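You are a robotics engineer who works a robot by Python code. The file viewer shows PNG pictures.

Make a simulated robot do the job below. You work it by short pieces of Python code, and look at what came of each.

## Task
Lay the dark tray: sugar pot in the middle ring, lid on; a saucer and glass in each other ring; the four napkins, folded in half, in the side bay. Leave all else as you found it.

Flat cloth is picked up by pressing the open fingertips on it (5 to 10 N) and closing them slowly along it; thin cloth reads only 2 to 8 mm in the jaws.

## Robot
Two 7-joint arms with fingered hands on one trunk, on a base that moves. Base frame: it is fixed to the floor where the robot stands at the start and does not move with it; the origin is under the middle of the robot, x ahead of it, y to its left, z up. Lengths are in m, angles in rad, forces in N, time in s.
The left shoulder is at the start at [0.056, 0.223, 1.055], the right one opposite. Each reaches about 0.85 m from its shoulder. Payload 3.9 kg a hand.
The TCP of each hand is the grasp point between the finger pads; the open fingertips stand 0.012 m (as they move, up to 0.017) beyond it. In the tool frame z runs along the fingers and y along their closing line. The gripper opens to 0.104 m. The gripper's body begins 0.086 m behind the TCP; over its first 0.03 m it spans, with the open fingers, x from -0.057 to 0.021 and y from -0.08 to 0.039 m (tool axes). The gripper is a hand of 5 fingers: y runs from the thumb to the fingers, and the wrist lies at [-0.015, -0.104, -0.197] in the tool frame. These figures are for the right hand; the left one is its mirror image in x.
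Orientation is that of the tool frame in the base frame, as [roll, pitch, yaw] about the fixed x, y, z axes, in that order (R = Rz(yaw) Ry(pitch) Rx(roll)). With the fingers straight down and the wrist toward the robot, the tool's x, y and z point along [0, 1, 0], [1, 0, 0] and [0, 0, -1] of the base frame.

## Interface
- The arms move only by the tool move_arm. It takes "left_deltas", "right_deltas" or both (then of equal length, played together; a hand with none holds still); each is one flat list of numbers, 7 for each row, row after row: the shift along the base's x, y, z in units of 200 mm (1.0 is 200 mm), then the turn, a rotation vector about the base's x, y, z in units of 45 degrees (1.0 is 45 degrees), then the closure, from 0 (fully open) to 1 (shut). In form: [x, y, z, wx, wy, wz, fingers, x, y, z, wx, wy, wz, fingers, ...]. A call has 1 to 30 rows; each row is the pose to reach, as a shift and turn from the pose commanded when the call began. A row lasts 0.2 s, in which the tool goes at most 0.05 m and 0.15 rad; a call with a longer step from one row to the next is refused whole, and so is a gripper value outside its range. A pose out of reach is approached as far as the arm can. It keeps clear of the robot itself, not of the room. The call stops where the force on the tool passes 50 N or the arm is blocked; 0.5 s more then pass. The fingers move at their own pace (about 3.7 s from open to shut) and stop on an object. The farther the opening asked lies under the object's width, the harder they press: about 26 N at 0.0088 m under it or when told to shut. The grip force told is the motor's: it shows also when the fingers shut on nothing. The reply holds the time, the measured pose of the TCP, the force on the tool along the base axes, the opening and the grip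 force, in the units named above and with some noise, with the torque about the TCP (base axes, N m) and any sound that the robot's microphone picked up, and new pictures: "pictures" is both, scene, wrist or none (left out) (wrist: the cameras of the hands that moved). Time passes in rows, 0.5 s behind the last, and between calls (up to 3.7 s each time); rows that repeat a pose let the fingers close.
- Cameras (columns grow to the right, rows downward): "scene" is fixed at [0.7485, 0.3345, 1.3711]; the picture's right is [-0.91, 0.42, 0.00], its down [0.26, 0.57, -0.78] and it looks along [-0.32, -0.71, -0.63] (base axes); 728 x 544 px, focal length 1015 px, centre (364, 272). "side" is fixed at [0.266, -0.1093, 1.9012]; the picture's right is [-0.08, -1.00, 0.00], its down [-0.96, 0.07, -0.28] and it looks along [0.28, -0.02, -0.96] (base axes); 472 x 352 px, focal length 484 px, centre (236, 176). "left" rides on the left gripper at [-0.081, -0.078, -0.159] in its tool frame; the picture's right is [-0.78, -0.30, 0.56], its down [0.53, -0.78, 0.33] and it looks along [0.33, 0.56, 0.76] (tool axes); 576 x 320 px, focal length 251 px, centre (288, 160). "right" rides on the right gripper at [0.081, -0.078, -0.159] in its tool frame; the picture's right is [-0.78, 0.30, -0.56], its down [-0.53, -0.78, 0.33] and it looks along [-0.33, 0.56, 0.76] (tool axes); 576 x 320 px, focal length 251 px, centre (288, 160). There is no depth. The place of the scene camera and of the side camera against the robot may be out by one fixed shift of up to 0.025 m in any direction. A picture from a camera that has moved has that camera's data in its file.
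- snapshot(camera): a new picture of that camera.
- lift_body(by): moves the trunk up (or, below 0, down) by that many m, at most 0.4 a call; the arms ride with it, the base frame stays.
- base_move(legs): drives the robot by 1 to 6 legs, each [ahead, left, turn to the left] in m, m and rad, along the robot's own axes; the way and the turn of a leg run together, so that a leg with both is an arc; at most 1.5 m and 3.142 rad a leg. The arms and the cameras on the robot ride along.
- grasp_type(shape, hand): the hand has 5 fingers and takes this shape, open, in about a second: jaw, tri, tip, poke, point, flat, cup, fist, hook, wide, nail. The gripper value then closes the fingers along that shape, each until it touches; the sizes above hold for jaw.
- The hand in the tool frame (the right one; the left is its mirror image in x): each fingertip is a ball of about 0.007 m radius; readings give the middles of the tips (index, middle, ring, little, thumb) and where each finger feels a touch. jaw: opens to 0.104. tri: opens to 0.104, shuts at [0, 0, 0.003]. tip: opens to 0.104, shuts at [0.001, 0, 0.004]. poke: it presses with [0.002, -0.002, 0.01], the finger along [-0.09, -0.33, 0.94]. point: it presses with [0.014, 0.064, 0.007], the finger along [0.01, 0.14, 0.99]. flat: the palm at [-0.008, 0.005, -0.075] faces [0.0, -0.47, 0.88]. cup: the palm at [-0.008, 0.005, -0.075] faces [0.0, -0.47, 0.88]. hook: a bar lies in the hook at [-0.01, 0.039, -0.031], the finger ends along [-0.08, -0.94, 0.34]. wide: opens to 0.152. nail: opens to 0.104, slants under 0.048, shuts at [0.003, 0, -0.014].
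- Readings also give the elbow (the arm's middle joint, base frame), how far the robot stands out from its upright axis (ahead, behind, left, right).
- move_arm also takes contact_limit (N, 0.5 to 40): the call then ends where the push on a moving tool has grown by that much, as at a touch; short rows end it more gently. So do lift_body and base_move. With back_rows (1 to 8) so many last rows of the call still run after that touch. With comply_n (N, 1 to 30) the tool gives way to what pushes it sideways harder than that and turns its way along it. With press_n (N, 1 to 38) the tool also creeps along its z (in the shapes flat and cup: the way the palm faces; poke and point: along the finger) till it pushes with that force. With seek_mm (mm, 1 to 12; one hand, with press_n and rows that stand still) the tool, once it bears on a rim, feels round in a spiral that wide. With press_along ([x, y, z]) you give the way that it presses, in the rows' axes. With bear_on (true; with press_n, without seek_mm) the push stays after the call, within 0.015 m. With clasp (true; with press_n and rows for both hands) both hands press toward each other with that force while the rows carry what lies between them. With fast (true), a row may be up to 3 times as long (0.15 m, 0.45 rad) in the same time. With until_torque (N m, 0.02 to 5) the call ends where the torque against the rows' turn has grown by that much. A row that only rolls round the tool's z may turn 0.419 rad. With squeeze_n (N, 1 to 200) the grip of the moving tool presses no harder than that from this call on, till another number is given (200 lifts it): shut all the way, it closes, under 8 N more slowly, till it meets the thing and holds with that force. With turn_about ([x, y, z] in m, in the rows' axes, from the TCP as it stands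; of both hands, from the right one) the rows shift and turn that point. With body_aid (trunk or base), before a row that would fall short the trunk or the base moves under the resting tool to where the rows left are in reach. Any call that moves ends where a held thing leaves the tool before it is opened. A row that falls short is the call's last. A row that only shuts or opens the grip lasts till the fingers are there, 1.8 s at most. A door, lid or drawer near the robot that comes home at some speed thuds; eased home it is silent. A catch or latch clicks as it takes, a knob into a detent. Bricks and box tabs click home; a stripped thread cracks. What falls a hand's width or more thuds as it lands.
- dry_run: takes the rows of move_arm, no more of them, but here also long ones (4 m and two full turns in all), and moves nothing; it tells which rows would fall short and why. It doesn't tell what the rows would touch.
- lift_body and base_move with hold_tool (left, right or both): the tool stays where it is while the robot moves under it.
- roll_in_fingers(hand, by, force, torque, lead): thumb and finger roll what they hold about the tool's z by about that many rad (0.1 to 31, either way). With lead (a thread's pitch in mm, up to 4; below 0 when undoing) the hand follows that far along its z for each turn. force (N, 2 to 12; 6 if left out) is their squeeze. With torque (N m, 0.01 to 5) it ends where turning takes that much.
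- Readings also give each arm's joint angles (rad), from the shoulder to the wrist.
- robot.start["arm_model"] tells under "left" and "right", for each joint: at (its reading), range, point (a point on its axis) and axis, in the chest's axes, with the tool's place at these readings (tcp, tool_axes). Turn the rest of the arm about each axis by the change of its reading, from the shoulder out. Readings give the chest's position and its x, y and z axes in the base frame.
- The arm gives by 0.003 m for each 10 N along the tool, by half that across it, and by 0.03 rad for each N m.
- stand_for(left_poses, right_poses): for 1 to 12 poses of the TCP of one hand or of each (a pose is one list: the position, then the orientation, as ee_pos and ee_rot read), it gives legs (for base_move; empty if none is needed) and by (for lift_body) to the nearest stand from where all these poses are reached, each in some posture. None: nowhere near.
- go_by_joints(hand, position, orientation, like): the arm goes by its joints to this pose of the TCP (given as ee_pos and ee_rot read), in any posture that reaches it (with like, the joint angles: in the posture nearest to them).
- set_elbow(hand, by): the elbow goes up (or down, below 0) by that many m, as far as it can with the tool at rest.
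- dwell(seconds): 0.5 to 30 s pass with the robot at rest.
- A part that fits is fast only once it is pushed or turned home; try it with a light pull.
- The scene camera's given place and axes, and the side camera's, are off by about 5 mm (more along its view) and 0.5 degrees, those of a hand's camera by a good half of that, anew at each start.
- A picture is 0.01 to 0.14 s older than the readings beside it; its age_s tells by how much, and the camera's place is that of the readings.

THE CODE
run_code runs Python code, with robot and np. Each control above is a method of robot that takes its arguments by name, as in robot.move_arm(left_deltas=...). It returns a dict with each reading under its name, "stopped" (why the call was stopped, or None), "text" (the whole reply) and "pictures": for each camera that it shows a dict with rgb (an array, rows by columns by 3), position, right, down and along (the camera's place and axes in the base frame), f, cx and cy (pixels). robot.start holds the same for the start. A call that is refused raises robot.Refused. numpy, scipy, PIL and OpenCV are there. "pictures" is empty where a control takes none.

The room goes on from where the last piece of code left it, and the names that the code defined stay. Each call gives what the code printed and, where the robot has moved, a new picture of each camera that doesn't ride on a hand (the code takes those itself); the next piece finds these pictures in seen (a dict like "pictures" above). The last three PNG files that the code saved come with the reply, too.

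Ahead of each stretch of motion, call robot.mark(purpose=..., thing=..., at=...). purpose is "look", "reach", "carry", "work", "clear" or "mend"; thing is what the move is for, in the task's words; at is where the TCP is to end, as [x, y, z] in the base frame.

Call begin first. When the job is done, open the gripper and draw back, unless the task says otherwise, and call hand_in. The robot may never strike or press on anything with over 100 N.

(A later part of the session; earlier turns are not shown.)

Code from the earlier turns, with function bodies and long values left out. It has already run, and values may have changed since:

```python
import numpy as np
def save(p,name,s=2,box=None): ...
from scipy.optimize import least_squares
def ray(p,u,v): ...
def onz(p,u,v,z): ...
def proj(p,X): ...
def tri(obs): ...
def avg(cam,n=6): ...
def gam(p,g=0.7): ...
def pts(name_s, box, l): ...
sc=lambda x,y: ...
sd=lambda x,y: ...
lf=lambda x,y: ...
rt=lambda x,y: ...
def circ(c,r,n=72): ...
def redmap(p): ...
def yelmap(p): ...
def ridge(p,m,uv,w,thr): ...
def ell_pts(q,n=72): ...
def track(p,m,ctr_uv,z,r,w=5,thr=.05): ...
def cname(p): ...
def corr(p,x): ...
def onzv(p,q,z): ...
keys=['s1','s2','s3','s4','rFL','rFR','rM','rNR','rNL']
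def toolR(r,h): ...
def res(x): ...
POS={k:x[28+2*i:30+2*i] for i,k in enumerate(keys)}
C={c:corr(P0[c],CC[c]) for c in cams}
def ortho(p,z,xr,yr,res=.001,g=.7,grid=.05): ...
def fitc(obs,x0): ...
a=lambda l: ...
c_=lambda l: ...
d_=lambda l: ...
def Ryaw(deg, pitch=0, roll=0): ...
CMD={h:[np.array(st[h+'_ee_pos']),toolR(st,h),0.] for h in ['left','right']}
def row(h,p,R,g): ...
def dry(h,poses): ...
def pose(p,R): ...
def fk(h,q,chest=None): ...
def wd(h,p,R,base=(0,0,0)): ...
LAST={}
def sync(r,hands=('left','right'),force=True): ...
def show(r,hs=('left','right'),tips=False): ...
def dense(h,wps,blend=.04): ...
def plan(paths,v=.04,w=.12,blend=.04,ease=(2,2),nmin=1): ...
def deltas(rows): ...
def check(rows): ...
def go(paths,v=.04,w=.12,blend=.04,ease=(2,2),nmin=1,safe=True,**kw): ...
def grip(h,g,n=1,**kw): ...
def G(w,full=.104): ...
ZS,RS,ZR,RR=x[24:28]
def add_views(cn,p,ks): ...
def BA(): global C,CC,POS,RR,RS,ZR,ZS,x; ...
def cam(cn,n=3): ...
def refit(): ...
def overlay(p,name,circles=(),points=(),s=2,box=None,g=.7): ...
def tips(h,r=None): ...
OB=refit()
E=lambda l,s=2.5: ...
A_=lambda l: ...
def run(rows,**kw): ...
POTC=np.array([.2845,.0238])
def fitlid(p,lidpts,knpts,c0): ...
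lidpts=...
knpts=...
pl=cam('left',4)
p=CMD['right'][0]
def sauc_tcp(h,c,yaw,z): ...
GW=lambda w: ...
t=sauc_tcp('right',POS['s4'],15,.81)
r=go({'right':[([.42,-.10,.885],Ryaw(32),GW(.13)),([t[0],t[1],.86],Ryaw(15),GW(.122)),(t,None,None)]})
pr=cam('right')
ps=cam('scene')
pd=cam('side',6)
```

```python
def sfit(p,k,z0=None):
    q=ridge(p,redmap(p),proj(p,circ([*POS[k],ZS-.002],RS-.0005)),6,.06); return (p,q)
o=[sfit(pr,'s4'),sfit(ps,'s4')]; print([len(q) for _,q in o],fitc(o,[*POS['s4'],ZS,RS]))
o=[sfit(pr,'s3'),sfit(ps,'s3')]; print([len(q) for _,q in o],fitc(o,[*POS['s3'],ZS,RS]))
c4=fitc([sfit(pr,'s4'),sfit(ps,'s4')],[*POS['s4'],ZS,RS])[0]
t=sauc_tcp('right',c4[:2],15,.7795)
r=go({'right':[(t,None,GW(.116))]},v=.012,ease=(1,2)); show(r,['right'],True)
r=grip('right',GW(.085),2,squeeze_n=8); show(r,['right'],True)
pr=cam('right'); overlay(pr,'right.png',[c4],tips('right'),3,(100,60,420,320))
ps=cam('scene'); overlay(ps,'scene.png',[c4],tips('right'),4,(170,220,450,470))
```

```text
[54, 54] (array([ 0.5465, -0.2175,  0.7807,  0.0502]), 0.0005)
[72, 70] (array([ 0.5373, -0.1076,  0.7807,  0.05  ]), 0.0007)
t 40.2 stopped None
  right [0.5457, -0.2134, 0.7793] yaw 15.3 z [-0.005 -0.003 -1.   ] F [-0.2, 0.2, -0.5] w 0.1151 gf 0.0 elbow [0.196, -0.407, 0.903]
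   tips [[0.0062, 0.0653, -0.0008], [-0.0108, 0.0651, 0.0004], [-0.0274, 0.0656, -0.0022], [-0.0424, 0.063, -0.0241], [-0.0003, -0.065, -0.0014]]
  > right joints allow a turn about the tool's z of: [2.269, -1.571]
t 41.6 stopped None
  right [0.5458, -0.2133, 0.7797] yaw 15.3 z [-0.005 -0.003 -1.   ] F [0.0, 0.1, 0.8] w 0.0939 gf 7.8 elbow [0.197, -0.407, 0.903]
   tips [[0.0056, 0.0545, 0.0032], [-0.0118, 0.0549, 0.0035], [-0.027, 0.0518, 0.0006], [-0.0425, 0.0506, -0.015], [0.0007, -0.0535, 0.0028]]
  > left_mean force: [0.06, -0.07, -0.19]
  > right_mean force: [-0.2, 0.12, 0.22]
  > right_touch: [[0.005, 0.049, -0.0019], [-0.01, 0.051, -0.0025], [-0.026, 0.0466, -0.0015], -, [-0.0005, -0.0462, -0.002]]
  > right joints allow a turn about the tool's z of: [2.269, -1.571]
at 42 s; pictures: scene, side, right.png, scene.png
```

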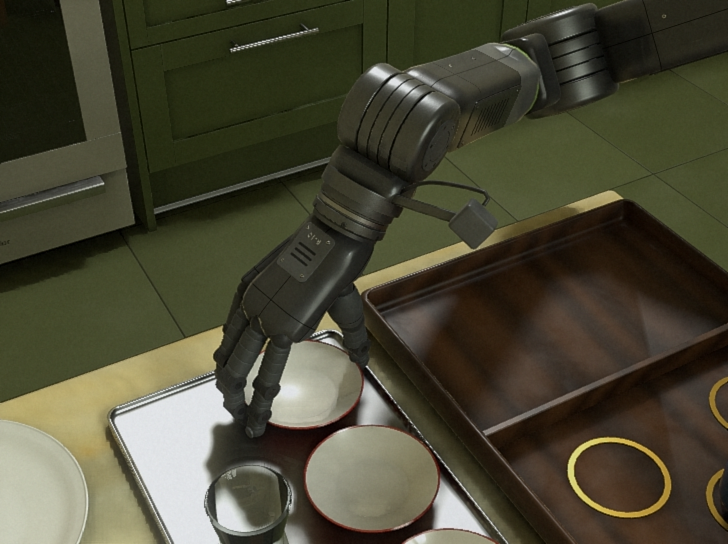

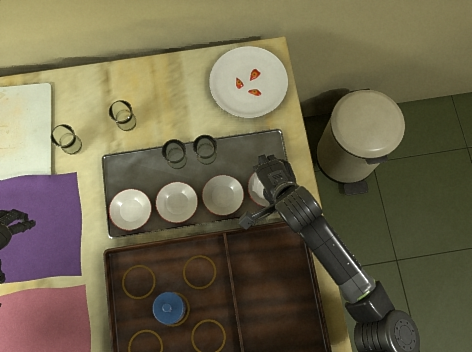

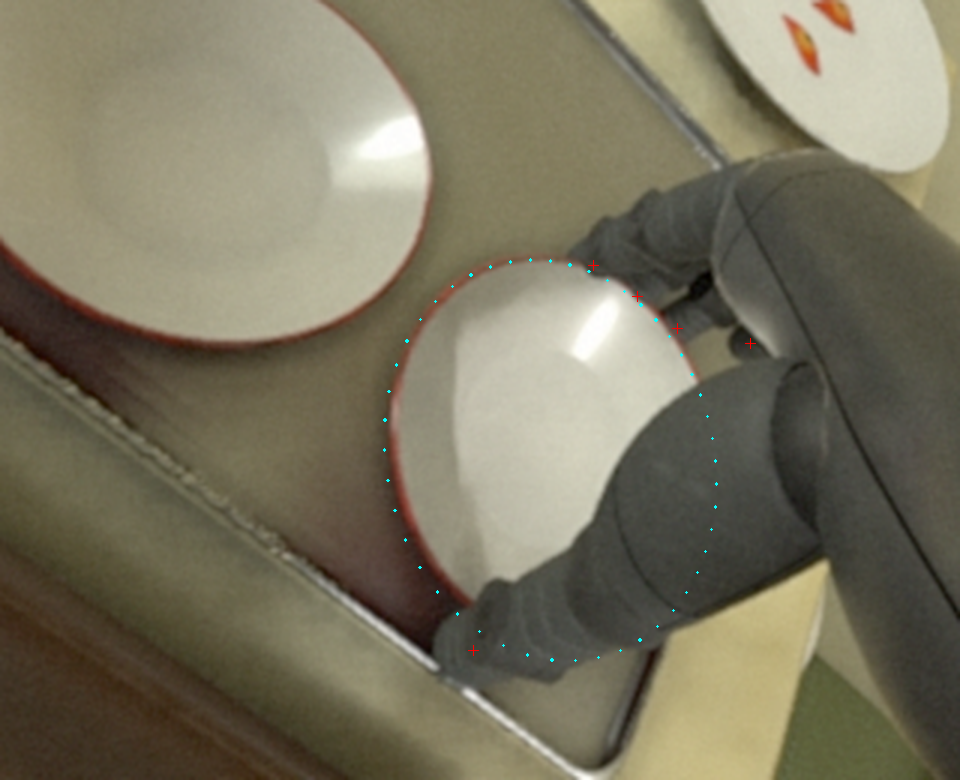

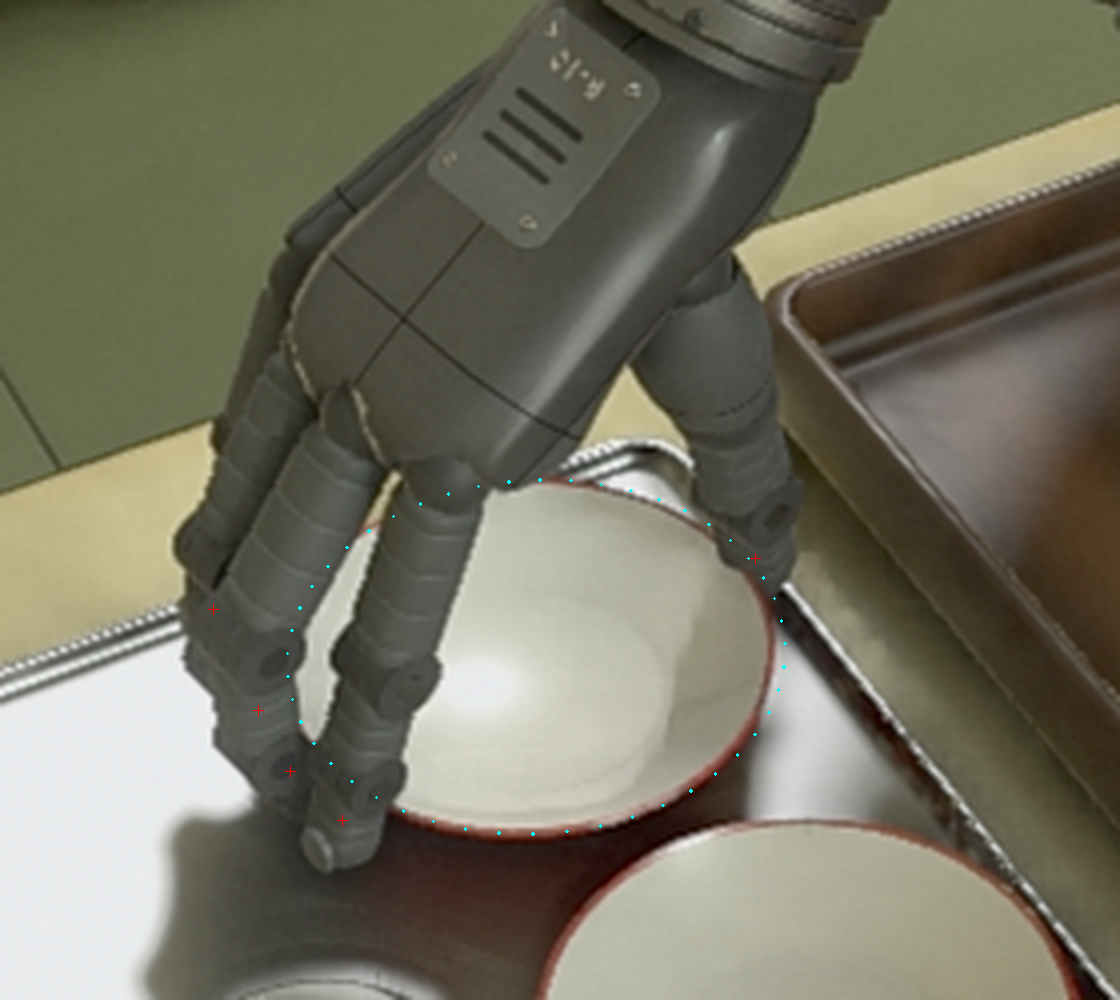

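```python
def place_tcp(h,c,yaw,z,off=(-.004,.002)):
    R=Ryaw(yaw); s=1 if h=='right' else -1
    return np.r_[np.array(c)-(R@np.array([s*off[0],off[1],0]))[:2],z]
t=place_tcp('right',POS['rNL'],46.5,.80)
robot.mark(purpose='carry',thing='saucer',at=[t[0],t[1],.782])
r=robot.set_elbow(hand='right',by=.08); show(r,['right'])
r=robot.grasp_type(shape='wide',hand='left'); LAST['r']=r; CMD['left'][2]=0
p=CMD['right'][0]; tl=sauc_tcp('left',POS['s1'],-12,.85)
rows=plan({'right':[([p[0],p[1],.86],None,None),([.36,-.09,.895],Ryaw(33),None),([t[0],t[1],.895],Ryaw(46.5),None),(t,None,None)],
 'left':[([tl[0]-.02,tl[1]+.04,.90],Ryaw(-15),GW(.13)),(tl,Ryaw(-12),GW(.122))]},blend=.045,ease=(3,3))
n,tx=check(rows); print(n,tx)
if not any('short' in l for l in tx):
    r=run(rows); show(r)
    pr=cam('right'); z=r['right_ee_pos'][2]; overlay(pr,'right.png',[[*POS['rNL'],z+.002,.0502]]+[[*POS[k],ZR,RR] for k in keys[4:]],tips('right'),2.5)
    pl=cam('left'); overlay(pl,'left.png',[[*POS['s1'],ZS,.0502],[*POS['s2'],ZS,.0502],OB['gB'][0],OB['gC'][0]],tips('left'),2.5)
```

```text
t 43.0 stopped None
  right [0.5458, -0.2137, 0.7797] yaw 15.2 z [-0.005 -0.003 -1.   ] F [0.3, 0.3, 0.9] w 0.0935 gf 8.1 elbow [0.207, -0.439, 0.983]
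  > right_touch: [[0.0049, 0.049, -0.002], [-0.0098, 0.0511, -0.0017], [-0.026, 0.0473, -0.0022], -, [-0.0006, -0.0472, -0.0022]]
19 ['every row is in reach']
t 47.1 stopped stopped in row 13 (right hand): the held thing left the tool; the commanded pose is now the measured one
  left [0.4937, 0.1554, 0.8994] yaw -15.2 z [-0.008 -0.007 -1.   ] F [0.1, 0.0, -0.2] w 0.1322 gf 2.0 elbow [0.198, 0.422, 1.045]
  right [0.2703, 0.0127, 0.8944] yaw 40.7 z [ 0.002 -0.003 -1.   ] F [0.1, 0.2, -0.6] w 0.0901 gf 0.1 elbow [0.271, -0.354, 1.029]
  > left joints allow a turn about the tool's z of: [1.92, -2.269]
  > right joints allow a turn about the tool's z of: [2.443, -4.014]
  > stopped in row 13 (right hand): the held thing left the tool; the commanded pose is now the measured one
at 47 s; pictures: scene, side, right.png, left.png
```

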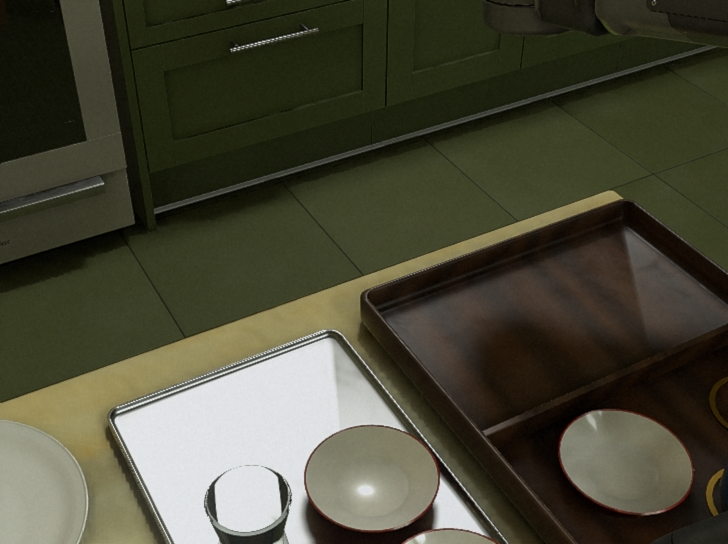

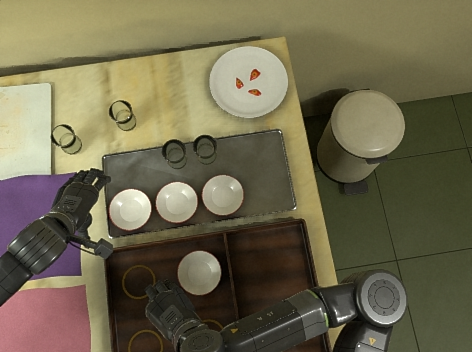

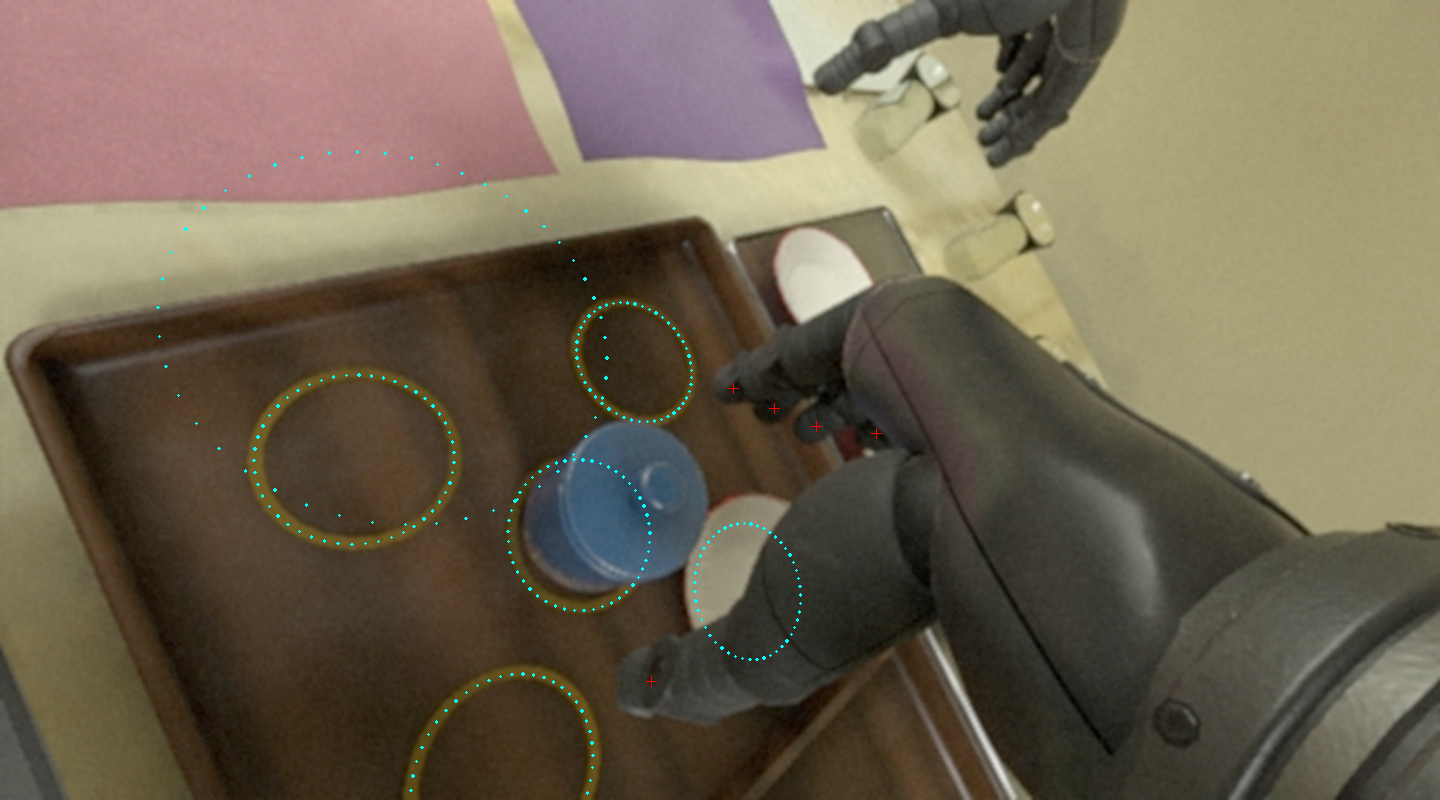

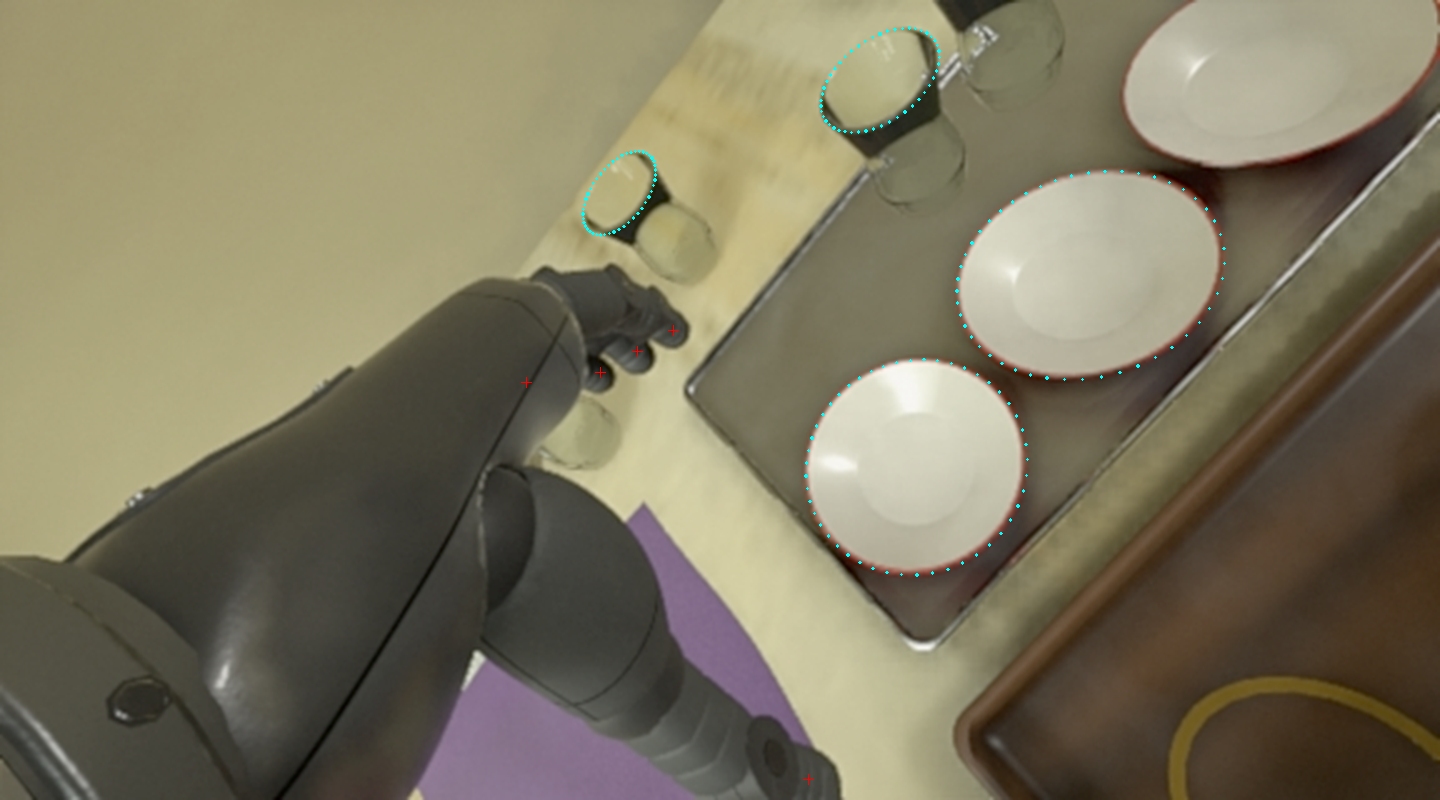

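```python
print(r['text'][-900:])
ps=cam('scene',6); pd=cam('side',6); pr=cam('right',6)
def findsauc(ps_,c0,z=.783,w=8):
    o=[]
    for p in ps_:
        q=ridge(p,redmap(p),proj(p,circ([*c0,z],.0502)),w if p['f']!=483.6 else 4,.06)
        if len(q)>10: o.append((p,q))
    out=[]
    for p,q in o:
        X=onzv(p,q,z)[:,:2]
        s=least_squares(lambda c:np.hypot(*(X-c[:2]).T)-c[2],[*c0,.0502],loss='cauchy',f_scale=.0007)
        out.append((len(q),s.x.round(4),np.median(np.abs(s.fun)).round(4)))
    return out
c0=onz(ps,626,462,.783)[:2]; print(c0,findsauc([ps,pd],c0),POS['rFR'])
overlay(ps,'scene.png',[[*POS['rFR'],.783,.0502]],[],6,(530,380,728,544))
overlay(pd,'side.png',[[*POS['rFR'],.783,.0502]],[],8,(120,230,250,340))
overlay(pr,'right.png',[[.2877,.0268,.825,.0331]],[],8,(190,150,320,280),g=.55)
```

```text
, 0.003, 2.281]
right_ft_force: [0.1, 0.2, -0.6]
right_torque: [0.0, -0.01, 0.0]
right_grip_width: 0.0901
right_gripper_force: 0.1
right_shape: wide
right_fingertips: [[0.0062, 0.048, 0.0063], [-0.011, 0.0501, 0.0042], [-0.0273, 0.0506, -0.0007], [-0.0417, 0.051, -0.0165], [0.0, -0.0502, 0.0029]]
right_joint angles: [1.628, 0.552, -1.311, 2.363, 1.059, -1.51, 1.131]
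right_elbow: [0.271, -0.354, 1.029]
left joints allow a turn about the tool's z of: [1.92, -2.269]
right joints allow a turn about the tool's z of: [2.443, -4.014]
trunk travel left (down, up): [-0.178, 0.213]
robot x, y, heading: [-0.1016, -0.004, 0.075]
stands out: [0.7, 0.42, 0.47, 0.45]
chest position: [-0.0826, -0.0019, 1.0601]
chest axes: [[0.9835, 0.0759, -0.1641], [-0.077, 0.997, -0.0002], [0.1636, 0.0128, 0.9864]]
stopped in row 13 (right hand): the held thing left the tool; the commanded pose is now the measured one
[ 0.35994596 -0.04020899] [(72, array([ 0.3586, -0.0427,  0.0504]), np.float64(0.0007)), (68, array([ 0.3603, -0.0417,  0.0519]), np.float64(0.0002))] [ 0.36254622 -0.04132992]
at 47 s; pictures: scene.png, side.png, right.png
```

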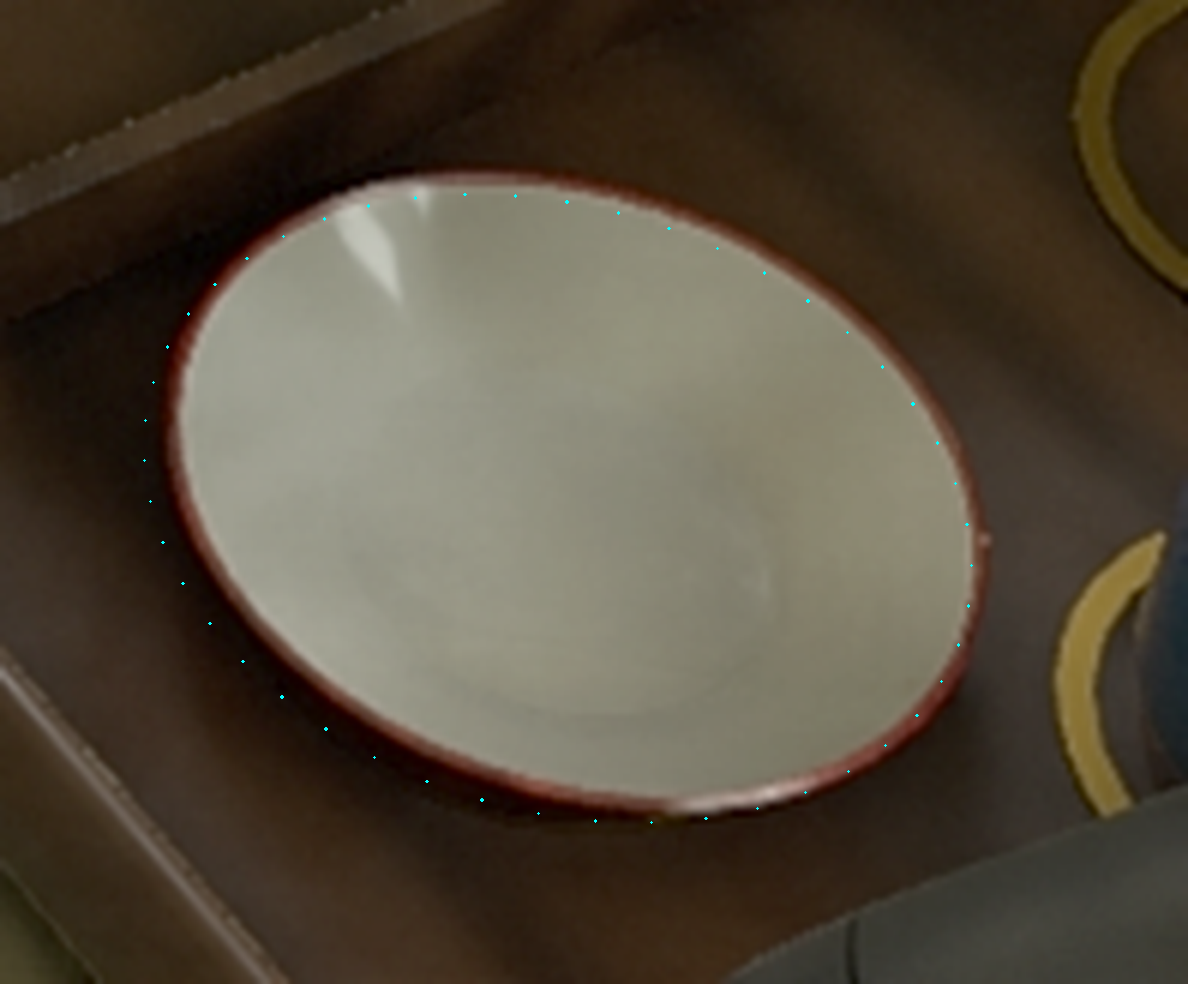

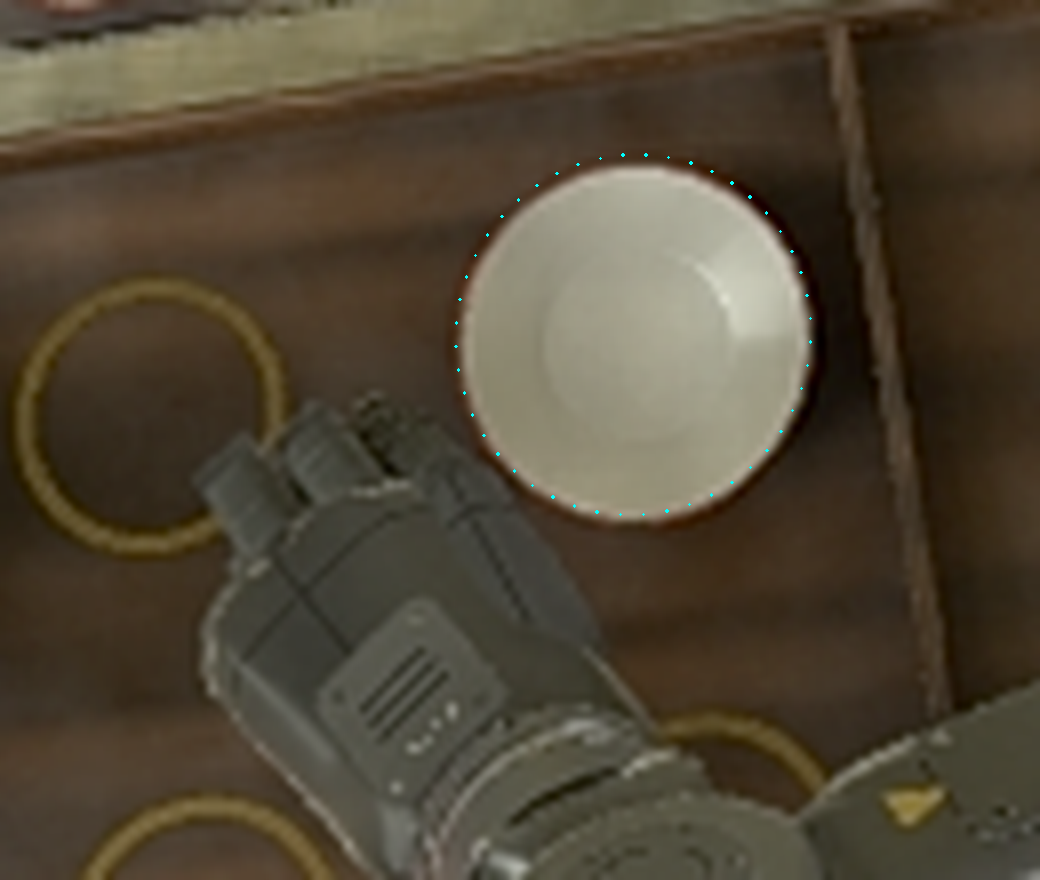

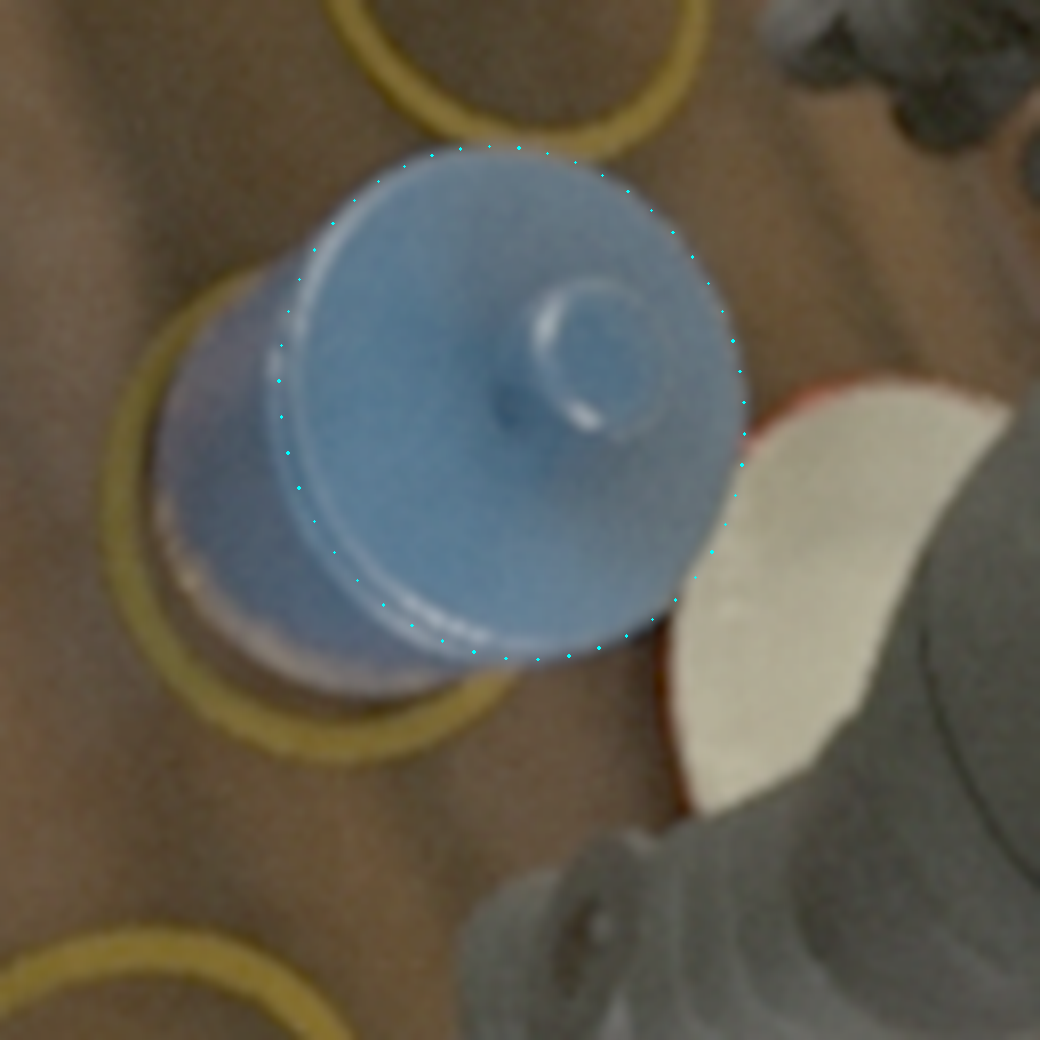

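```python
SC={'FR':np.array([.3598,-.0418])}
sync(LAST['r']); CMD['right'][2]=GW(.09); CMD['left'][2]=GW(.132)
c3=np.array([.5373,-.1076]); t=sauc_tcp('right',c3,-8,.7835)
robot.mark(purpose='reach',thing='saucer',at=list(t))
r=go({'right':[([.40,-.06,.89],Ryaw(16),GW(.118)),([t[0]-.005,t[1],.86],Ryaw(-8),GW(.118)),([t[0],t[1],.81],None,None),(t,None,GW(.115))]},ease=(2,4)); show(r,['right'],True)
r=grip('right',GW(.06),2,squeeze_n=10); show(r,['right'],True)
robot.mark(purpose='carry',thing='saucer',at=[*POS['rNL'],.786])
p=CMD['right'][0]
r=go({'right':[([p[0],p[1],p[2]+.015],None,None)]},v=.008,ease=(1,1)); show(r,['right'],True)
pr=cam('right'); overlay(pr,'right.png',[[*c3,.7807+.015,.0502]],tips('right'),3,(100,60,420,320))
ps=cam('scene'); overlay(ps,'scene.png',[[*c3,.7807+.015,.0502]],tips('right'),4,(230,294,510,544))
```

```text
t 51.1 stopped None
  right [0.5379, -0.1034, 0.7836] yaw -7.8 z [ 0.003 -0.004 -1.   ] F [-0.1, 0.0, -0.5] w 0.1113 gf 0.2 elbow [0.262, -0.356, 0.984]
   tips [[0.0061, 0.0597, 0.0016], [-0.0115, 0.0653, 0.0009], [-0.0264, 0.0643, -0.003], [-0.0446, 0.0635, -0.0233], [0.0002, -0.0653, -0.0007]]
  > right joints allow a turn about the tool's z of: [1.745, -2.094]
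t 52.8 stopped None
  right [0.5376, -0.1025, 0.7855] yaw -7.8 z [-0.    -0.003 -1.   ] F [-0.8, 0.9, 2.6] w 0.0806 gf 10.1 elbow [0.263, -0.356, 0.984]
   tips [[0.0058, 0.0438, 0.0039], [-0.0105, 0.0407, 0.0036], [-0.0283, 0.0426, 0.0001], [-0.0431, 0.0394, -0.0119], [-0.0006, -0.0543, 0.0027]]
  > left_mean force: [-0.46, -0.09, -0.34]
  > right_mean force: [-0.19, 0.15, 0.25]
  > right_touch: [[0.0062, 0.0414, -0.0095], [-0.0098, 0.0456, -0.0111], -, -, [-0.0002, -0.0485, 0.0051]]
  > right joints allow a turn about the tool's z of: [1.745, -2.094]
t 53.8 stopped stopped in row 2 (right hand): the held thing left the tool; the commanded pose is now the measured one
  right [0.5374, -0.1035, 0.7981] yaw -7.8 z [ 0.003 -0.003 -1.   ] F [0.0, -0.1, -0.8] w 0.065 gf 0.0 elbow [0.263, -0.357, 0.989]
   tips [[0.0053, 0.0306, 0.0039], [-0.0106, 0.0364, 0.0042], [-0.0284, 0.038, -0.0005], [-0.0432, 0.0397, -0.012], [0.0006, -0.0343, 0.005]]
  > right joints allow a turn about the tool's z of: [1.745, -2.094]
  > stopped in row 2 (right hand): the held thing left the tool; the commanded pose is now the measured one
at 54 s; pictures: scene, side, right.png, scene.png
```

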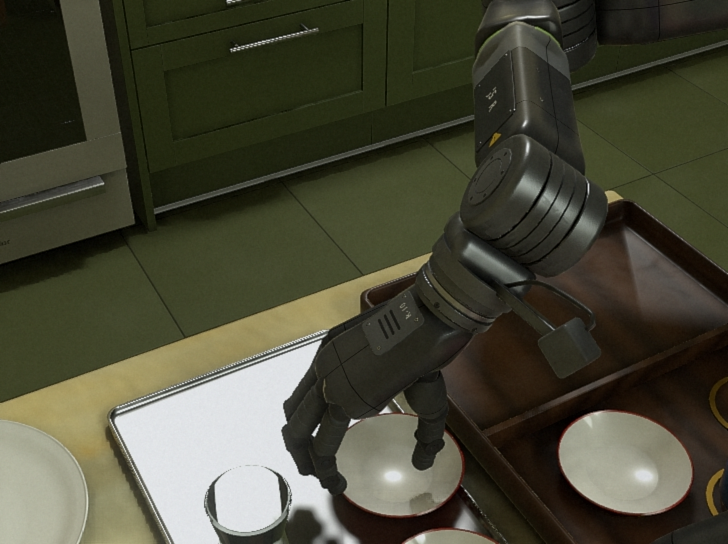

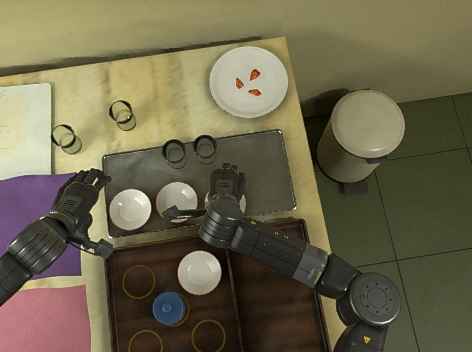

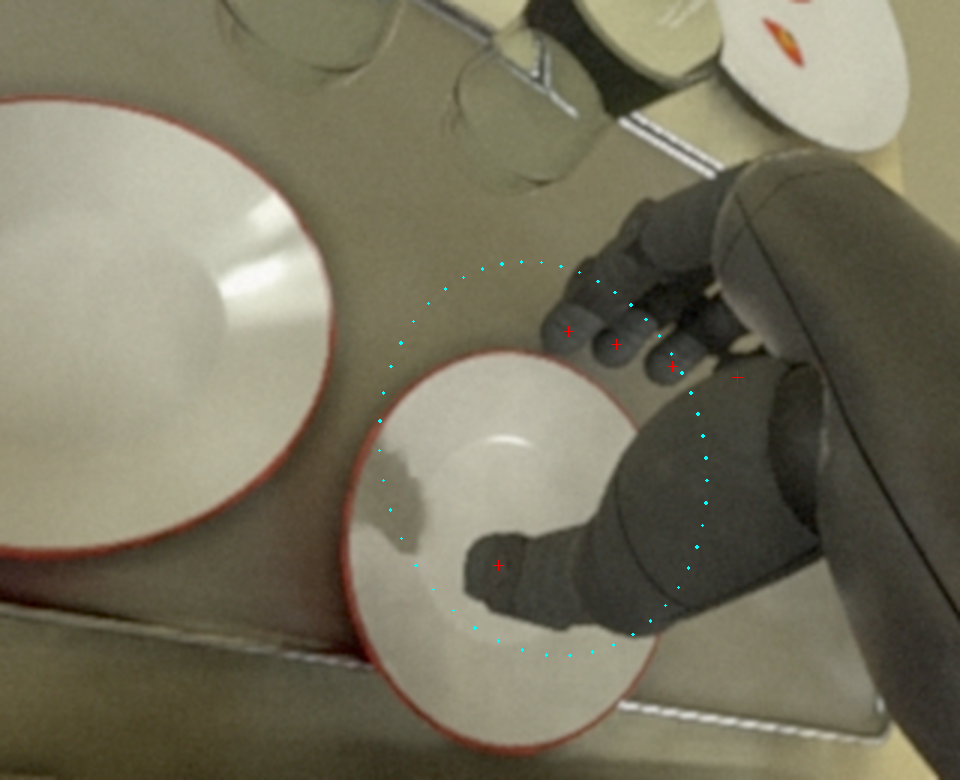

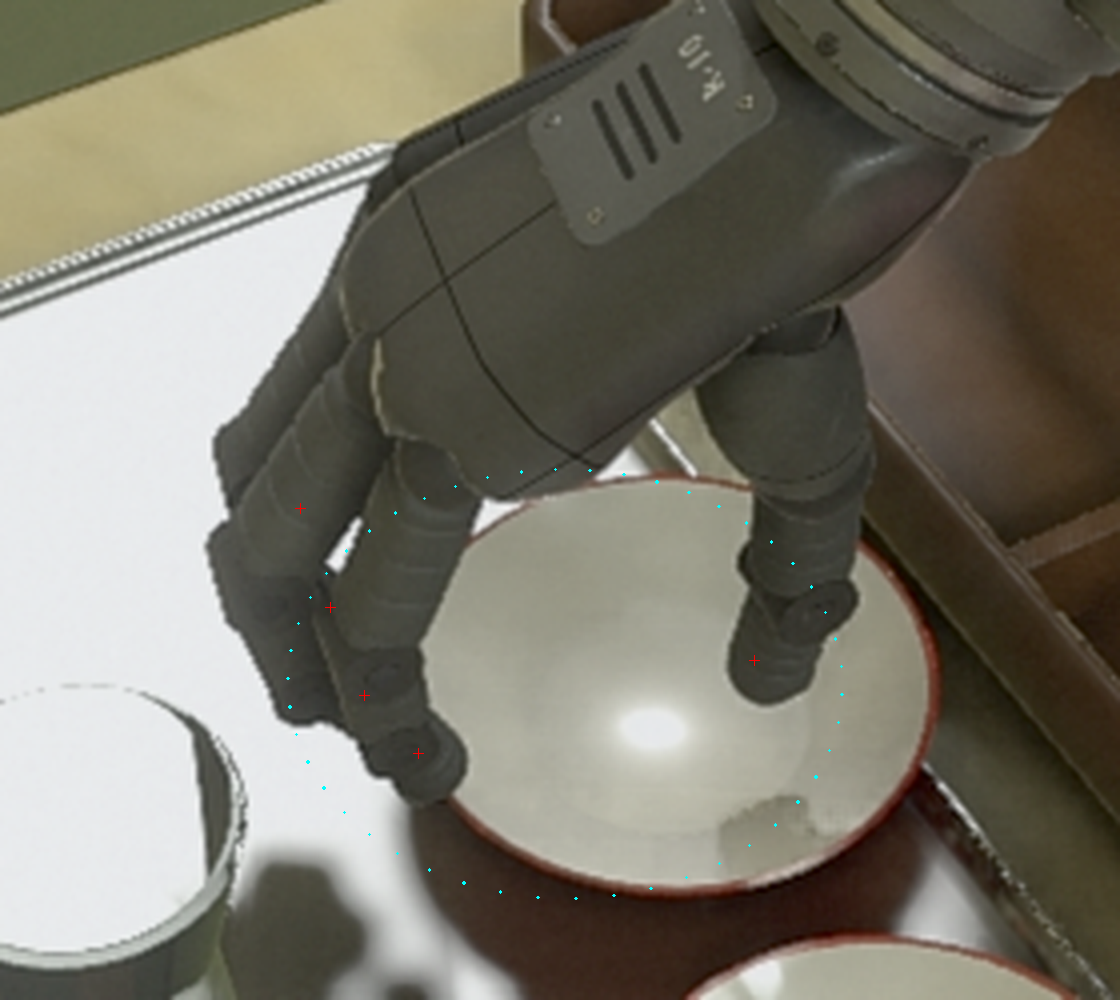

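```python
c0=onz(ps,398,465,.7807)[:2]; print(c0,findsauc([ps,pr],c0,.7807,10))
c1=np.array([.5191,.1117]); print(findsauc([pl],c1,.7807))
def sauc_tcp(h,c,yaw,z,pitch=6.5):
    R=Ryaw(yaw); s=1 if h=='right' else -1
    return np.r_[np.array(c)+(R@np.array([s*.004,-.001,0]))[:2],z]
CMD['right'][2]=GW(.065)
t=sauc_tcp('left',c1,-41,.80)
robot.mark(purpose='reach',thing='saucer',at=[t[0],t[1],.777])
p=CMD['right'][0]
r=go({'right':[([p[0],p[1],.845],None,GW(.075)),([.50,-.22,.88],Ryaw(45),GW(.11))],
      'left':[([t[0],t[1],.85],Ryaw(-41,6.5),GW(.113)),(t,None,GW(.111))]},ease=(2,3)); show(r,tips=True)
pl=cam('left'); overlay(pl,'left.png',[[*c1,.7807,.0502]],tips('left'),3.5,(160,60,480,320))
print(findsauc([pl],c1,.7807)); print(tips('left').round(4))
ps=cam('scene'); pr=cam('right'); print(findsauc([ps,pr],c0,.7807,10)); overlay(pr,'right.png',[[*c0,.7807,.0502]],[],2)
```

```text
[ 0.51485146 -0.10859282] [(51, array([ 0.5147, -0.1106,  0.0502]), np.float64(0.0002)), (55, array([ 0.5165, -0.1117,  0.0498]), np.float64(0.0001))]
[(70, array([0.5195, 0.1117, 0.0503]), np.float64(0.0001))]
t 57.3 stopped None
  left [0.5152, 0.1095, 0.8006] yaw -40.9 z [ 0.088 -0.074 -0.993] F [0.3, 0.0, -0.3] w 0.1102 gf 0.1 elbow [0.2, 0.405, 0.9819]
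   tips [[-0.0064, 0.0622, 0.0007], [0.011, 0.0612, 0.002], [0.027, 0.0628, -0.0021], [0.0431, 0.0612, -0.0226], [0.0002, -0.0624, 0.0001]]
  right [0.5002, -0.2205, 0.8796] yaw 45.0 z [ 0.008  0.001 -1.   ] F [0.3, 0.2, -0.5] w 0.1094 gf 0.0 elbow [0.184, -0.4691, 1.021]
   tips [[0.006, 0.0612, 0.0005], [-0.0102, 0.0612, 0.0033], [-0.0283, 0.0624, -0.0013], [-0.0429, 0.0597, -0.0221], [-0.0005, -0.063, 0.0001]]
  > left joints allow a turn about the tool's z of: [1.396, -2.793]
  > right joints allow a turn about the tool's z of: [3.491, -1.571]
[(46, array([0.5209, 0.1114, 0.05  ]), np.float64(0.0001))]
[[0.5578 0.0641 0.8071]
 [0.5685 0.0779 0.8057]
 [0.5798 0.0892 0.81  ]
 [0.5874 0.1039 0.8302]
 [0.4685 0.1502 0.7933]]
[(68, array([ 0.5143, -0.1106,  0.0501]), np.float64(0.0003)), (70, array([ 0.5147, -0.1118,  0.0501]), np.float64(0.0003))]
at 57 s; pictures: scene, side, left.png, right.png
```

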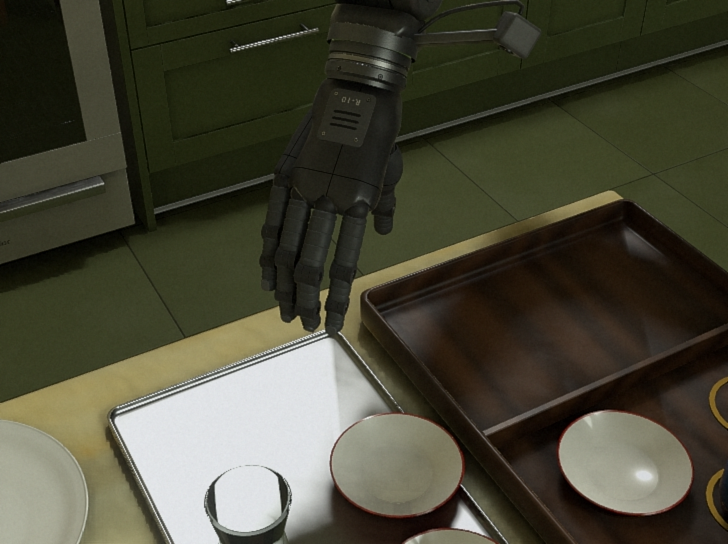

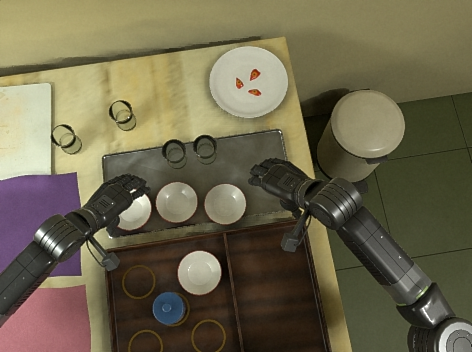

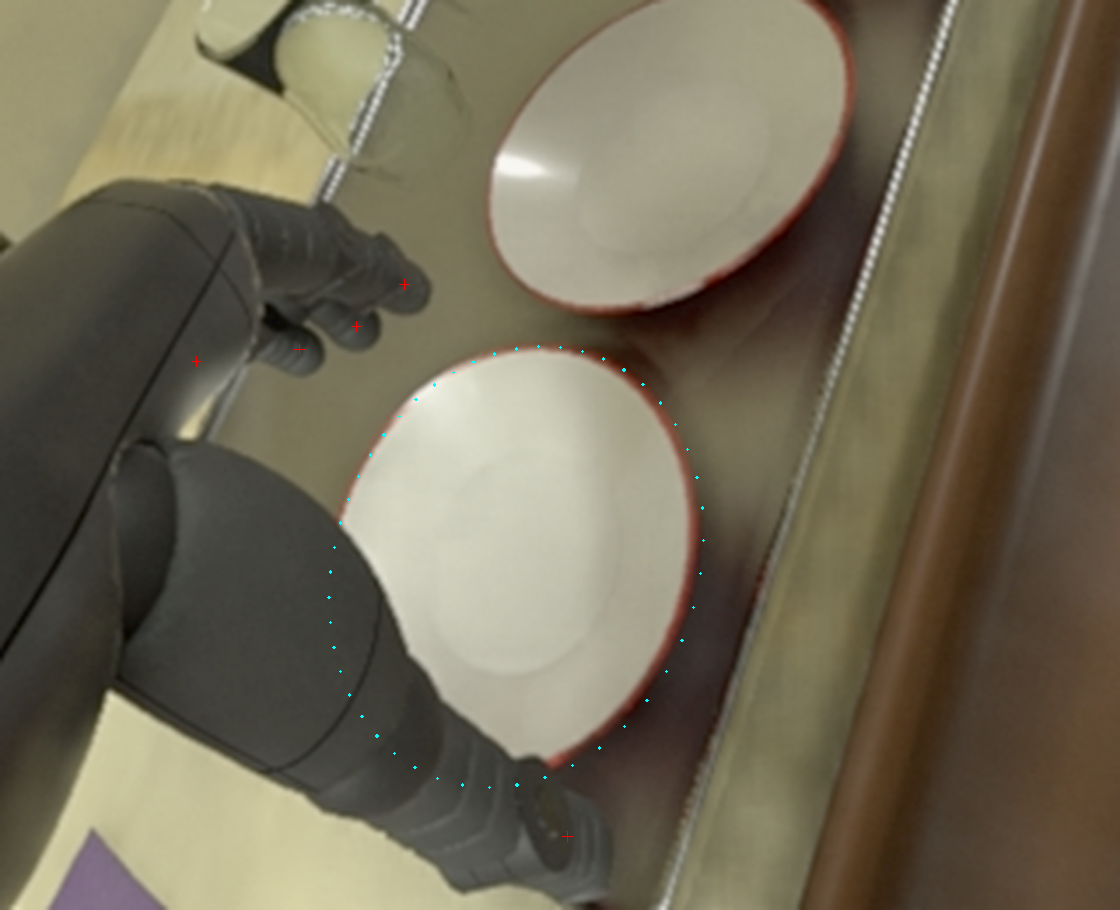

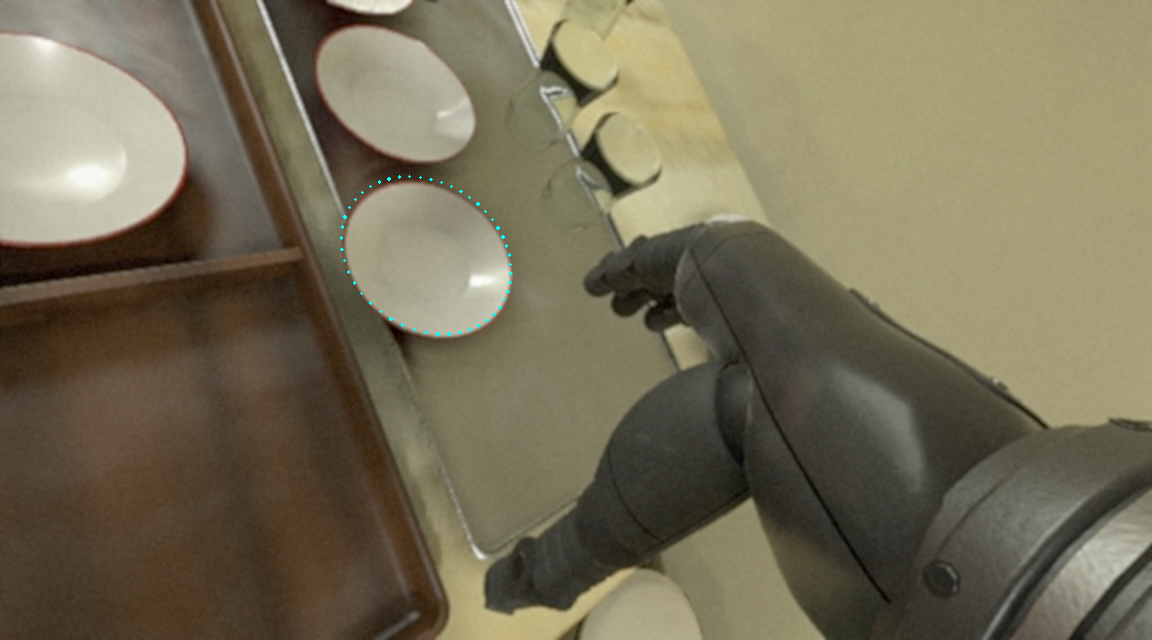

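```python
for u,v in pts(3.5,(160,60),[(665,905),(715,745),(790,500),(950,10)]): print(onz(pl,u,v,.767).round(4))
pl0=C['left']
for u,v in pts(3.5,(200,0),[(275,535),(365,720),(400,800),(428,868),(450,890),(500,862)]): print('s',onz(pl0,u,v,.767).round(4))
```

```text
[0.4586 0.1562 0.767 ]
[0.4611 0.1267 0.767 ]
[0.4656 0.0767 0.767 ]
[ 0.4744 -0.0464  0.767 ]
s [0.6505 0.1775 0.767 ]
s [0.5367 0.1668 0.767 ]
s [0.4979 0.1648 0.767 ]
s [0.4686 0.1639 0.767 ]
s [0.4576 0.1585 0.767 ]
s [0.4588 0.1352 0.767 ]
at 57 s; pictures: none, as the robot has not moved
```

```python
c1=np.array([.5205,.1115]); t=sauc_tcp('left',c1,-43,.7765)
r=go({'left':[([t[0],t[1],.792],Ryaw(-43,6.5),None),(t,None,None)]},v=.005,ease=(0,1),blend=.003,contact_limit=2); show(r,['left'],True)
print(tips('left').round(4))
if not r['stopped']:
    r=grip('left',GW(.082),2,squeeze_n=7); show(r,['left'],True)
pl=cam('left'); overlay(pl,'left.png',[[*c1,.7807,.0502]],tips('left'),3.5,(160,60,480,320))
```

```text
t 58.8 stopped None
  left [0.5175, 0.109, 0.7775] yaw -42.8 z [ 0.085 -0.076 -0.994] F [-0.1, 0.1, 1.2] w 0.1102 gf 0.0 elbow [0.2, 0.401, 0.97]
   tips [[-0.0064, 0.0622, 0.0007], [0.011, 0.0612, 0.002], [0.027, 0.0628, -0.0021], [0.0431, 0.0612, -0.0226], [0.0002, -0.0624, 0.0001]]
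  > left_touch: [-, -, -, -, [0.0002, -0.064, 0.007]]
  > left joints allow a turn about the tool's z of: [1.222, -2.793]
[[0.5586 0.0623 0.7838]
 [0.5698 0.0756 0.7825]
 [0.5814 0.0866 0.7868]
 [0.5895 0.101  0.807 ]
 [0.4722 0.1513 0.7703]]
t 60.3 stopped None
  left [0.5174, 0.109, 0.7785] yaw -42.8 z [ 0.082 -0.071 -0.994] F [-0.1, 0.9, 4.2] w 0.0931 gf 6.6 elbow [0.201, 0.4, 0.971]
   tips [[-0.0062, 0.0502, 0.0043], [0.0105, 0.0511, 0.0038], [0.0278, 0.0458, -0.0006], [0.0416, 0.0443, -0.0129], [0.0, -0.0618, 0.0006]]
  > left_mean force: [-0.33, 0.59, 3.42]
  > left_touch: [[-0.0064, 0.0452, 0.0007], [0.0107, 0.0472, 0.0003], [0.0262, 0.041, -0.0001], -, [-0.0007, -0.0518, -0.0077]]
  > right_mean force: [0.4, 0.25, -0.4]
  > left joints allow a turn about the tool's z of: [1.222, -2.793]
at 60 s; pictures: scene, side, left.png
```

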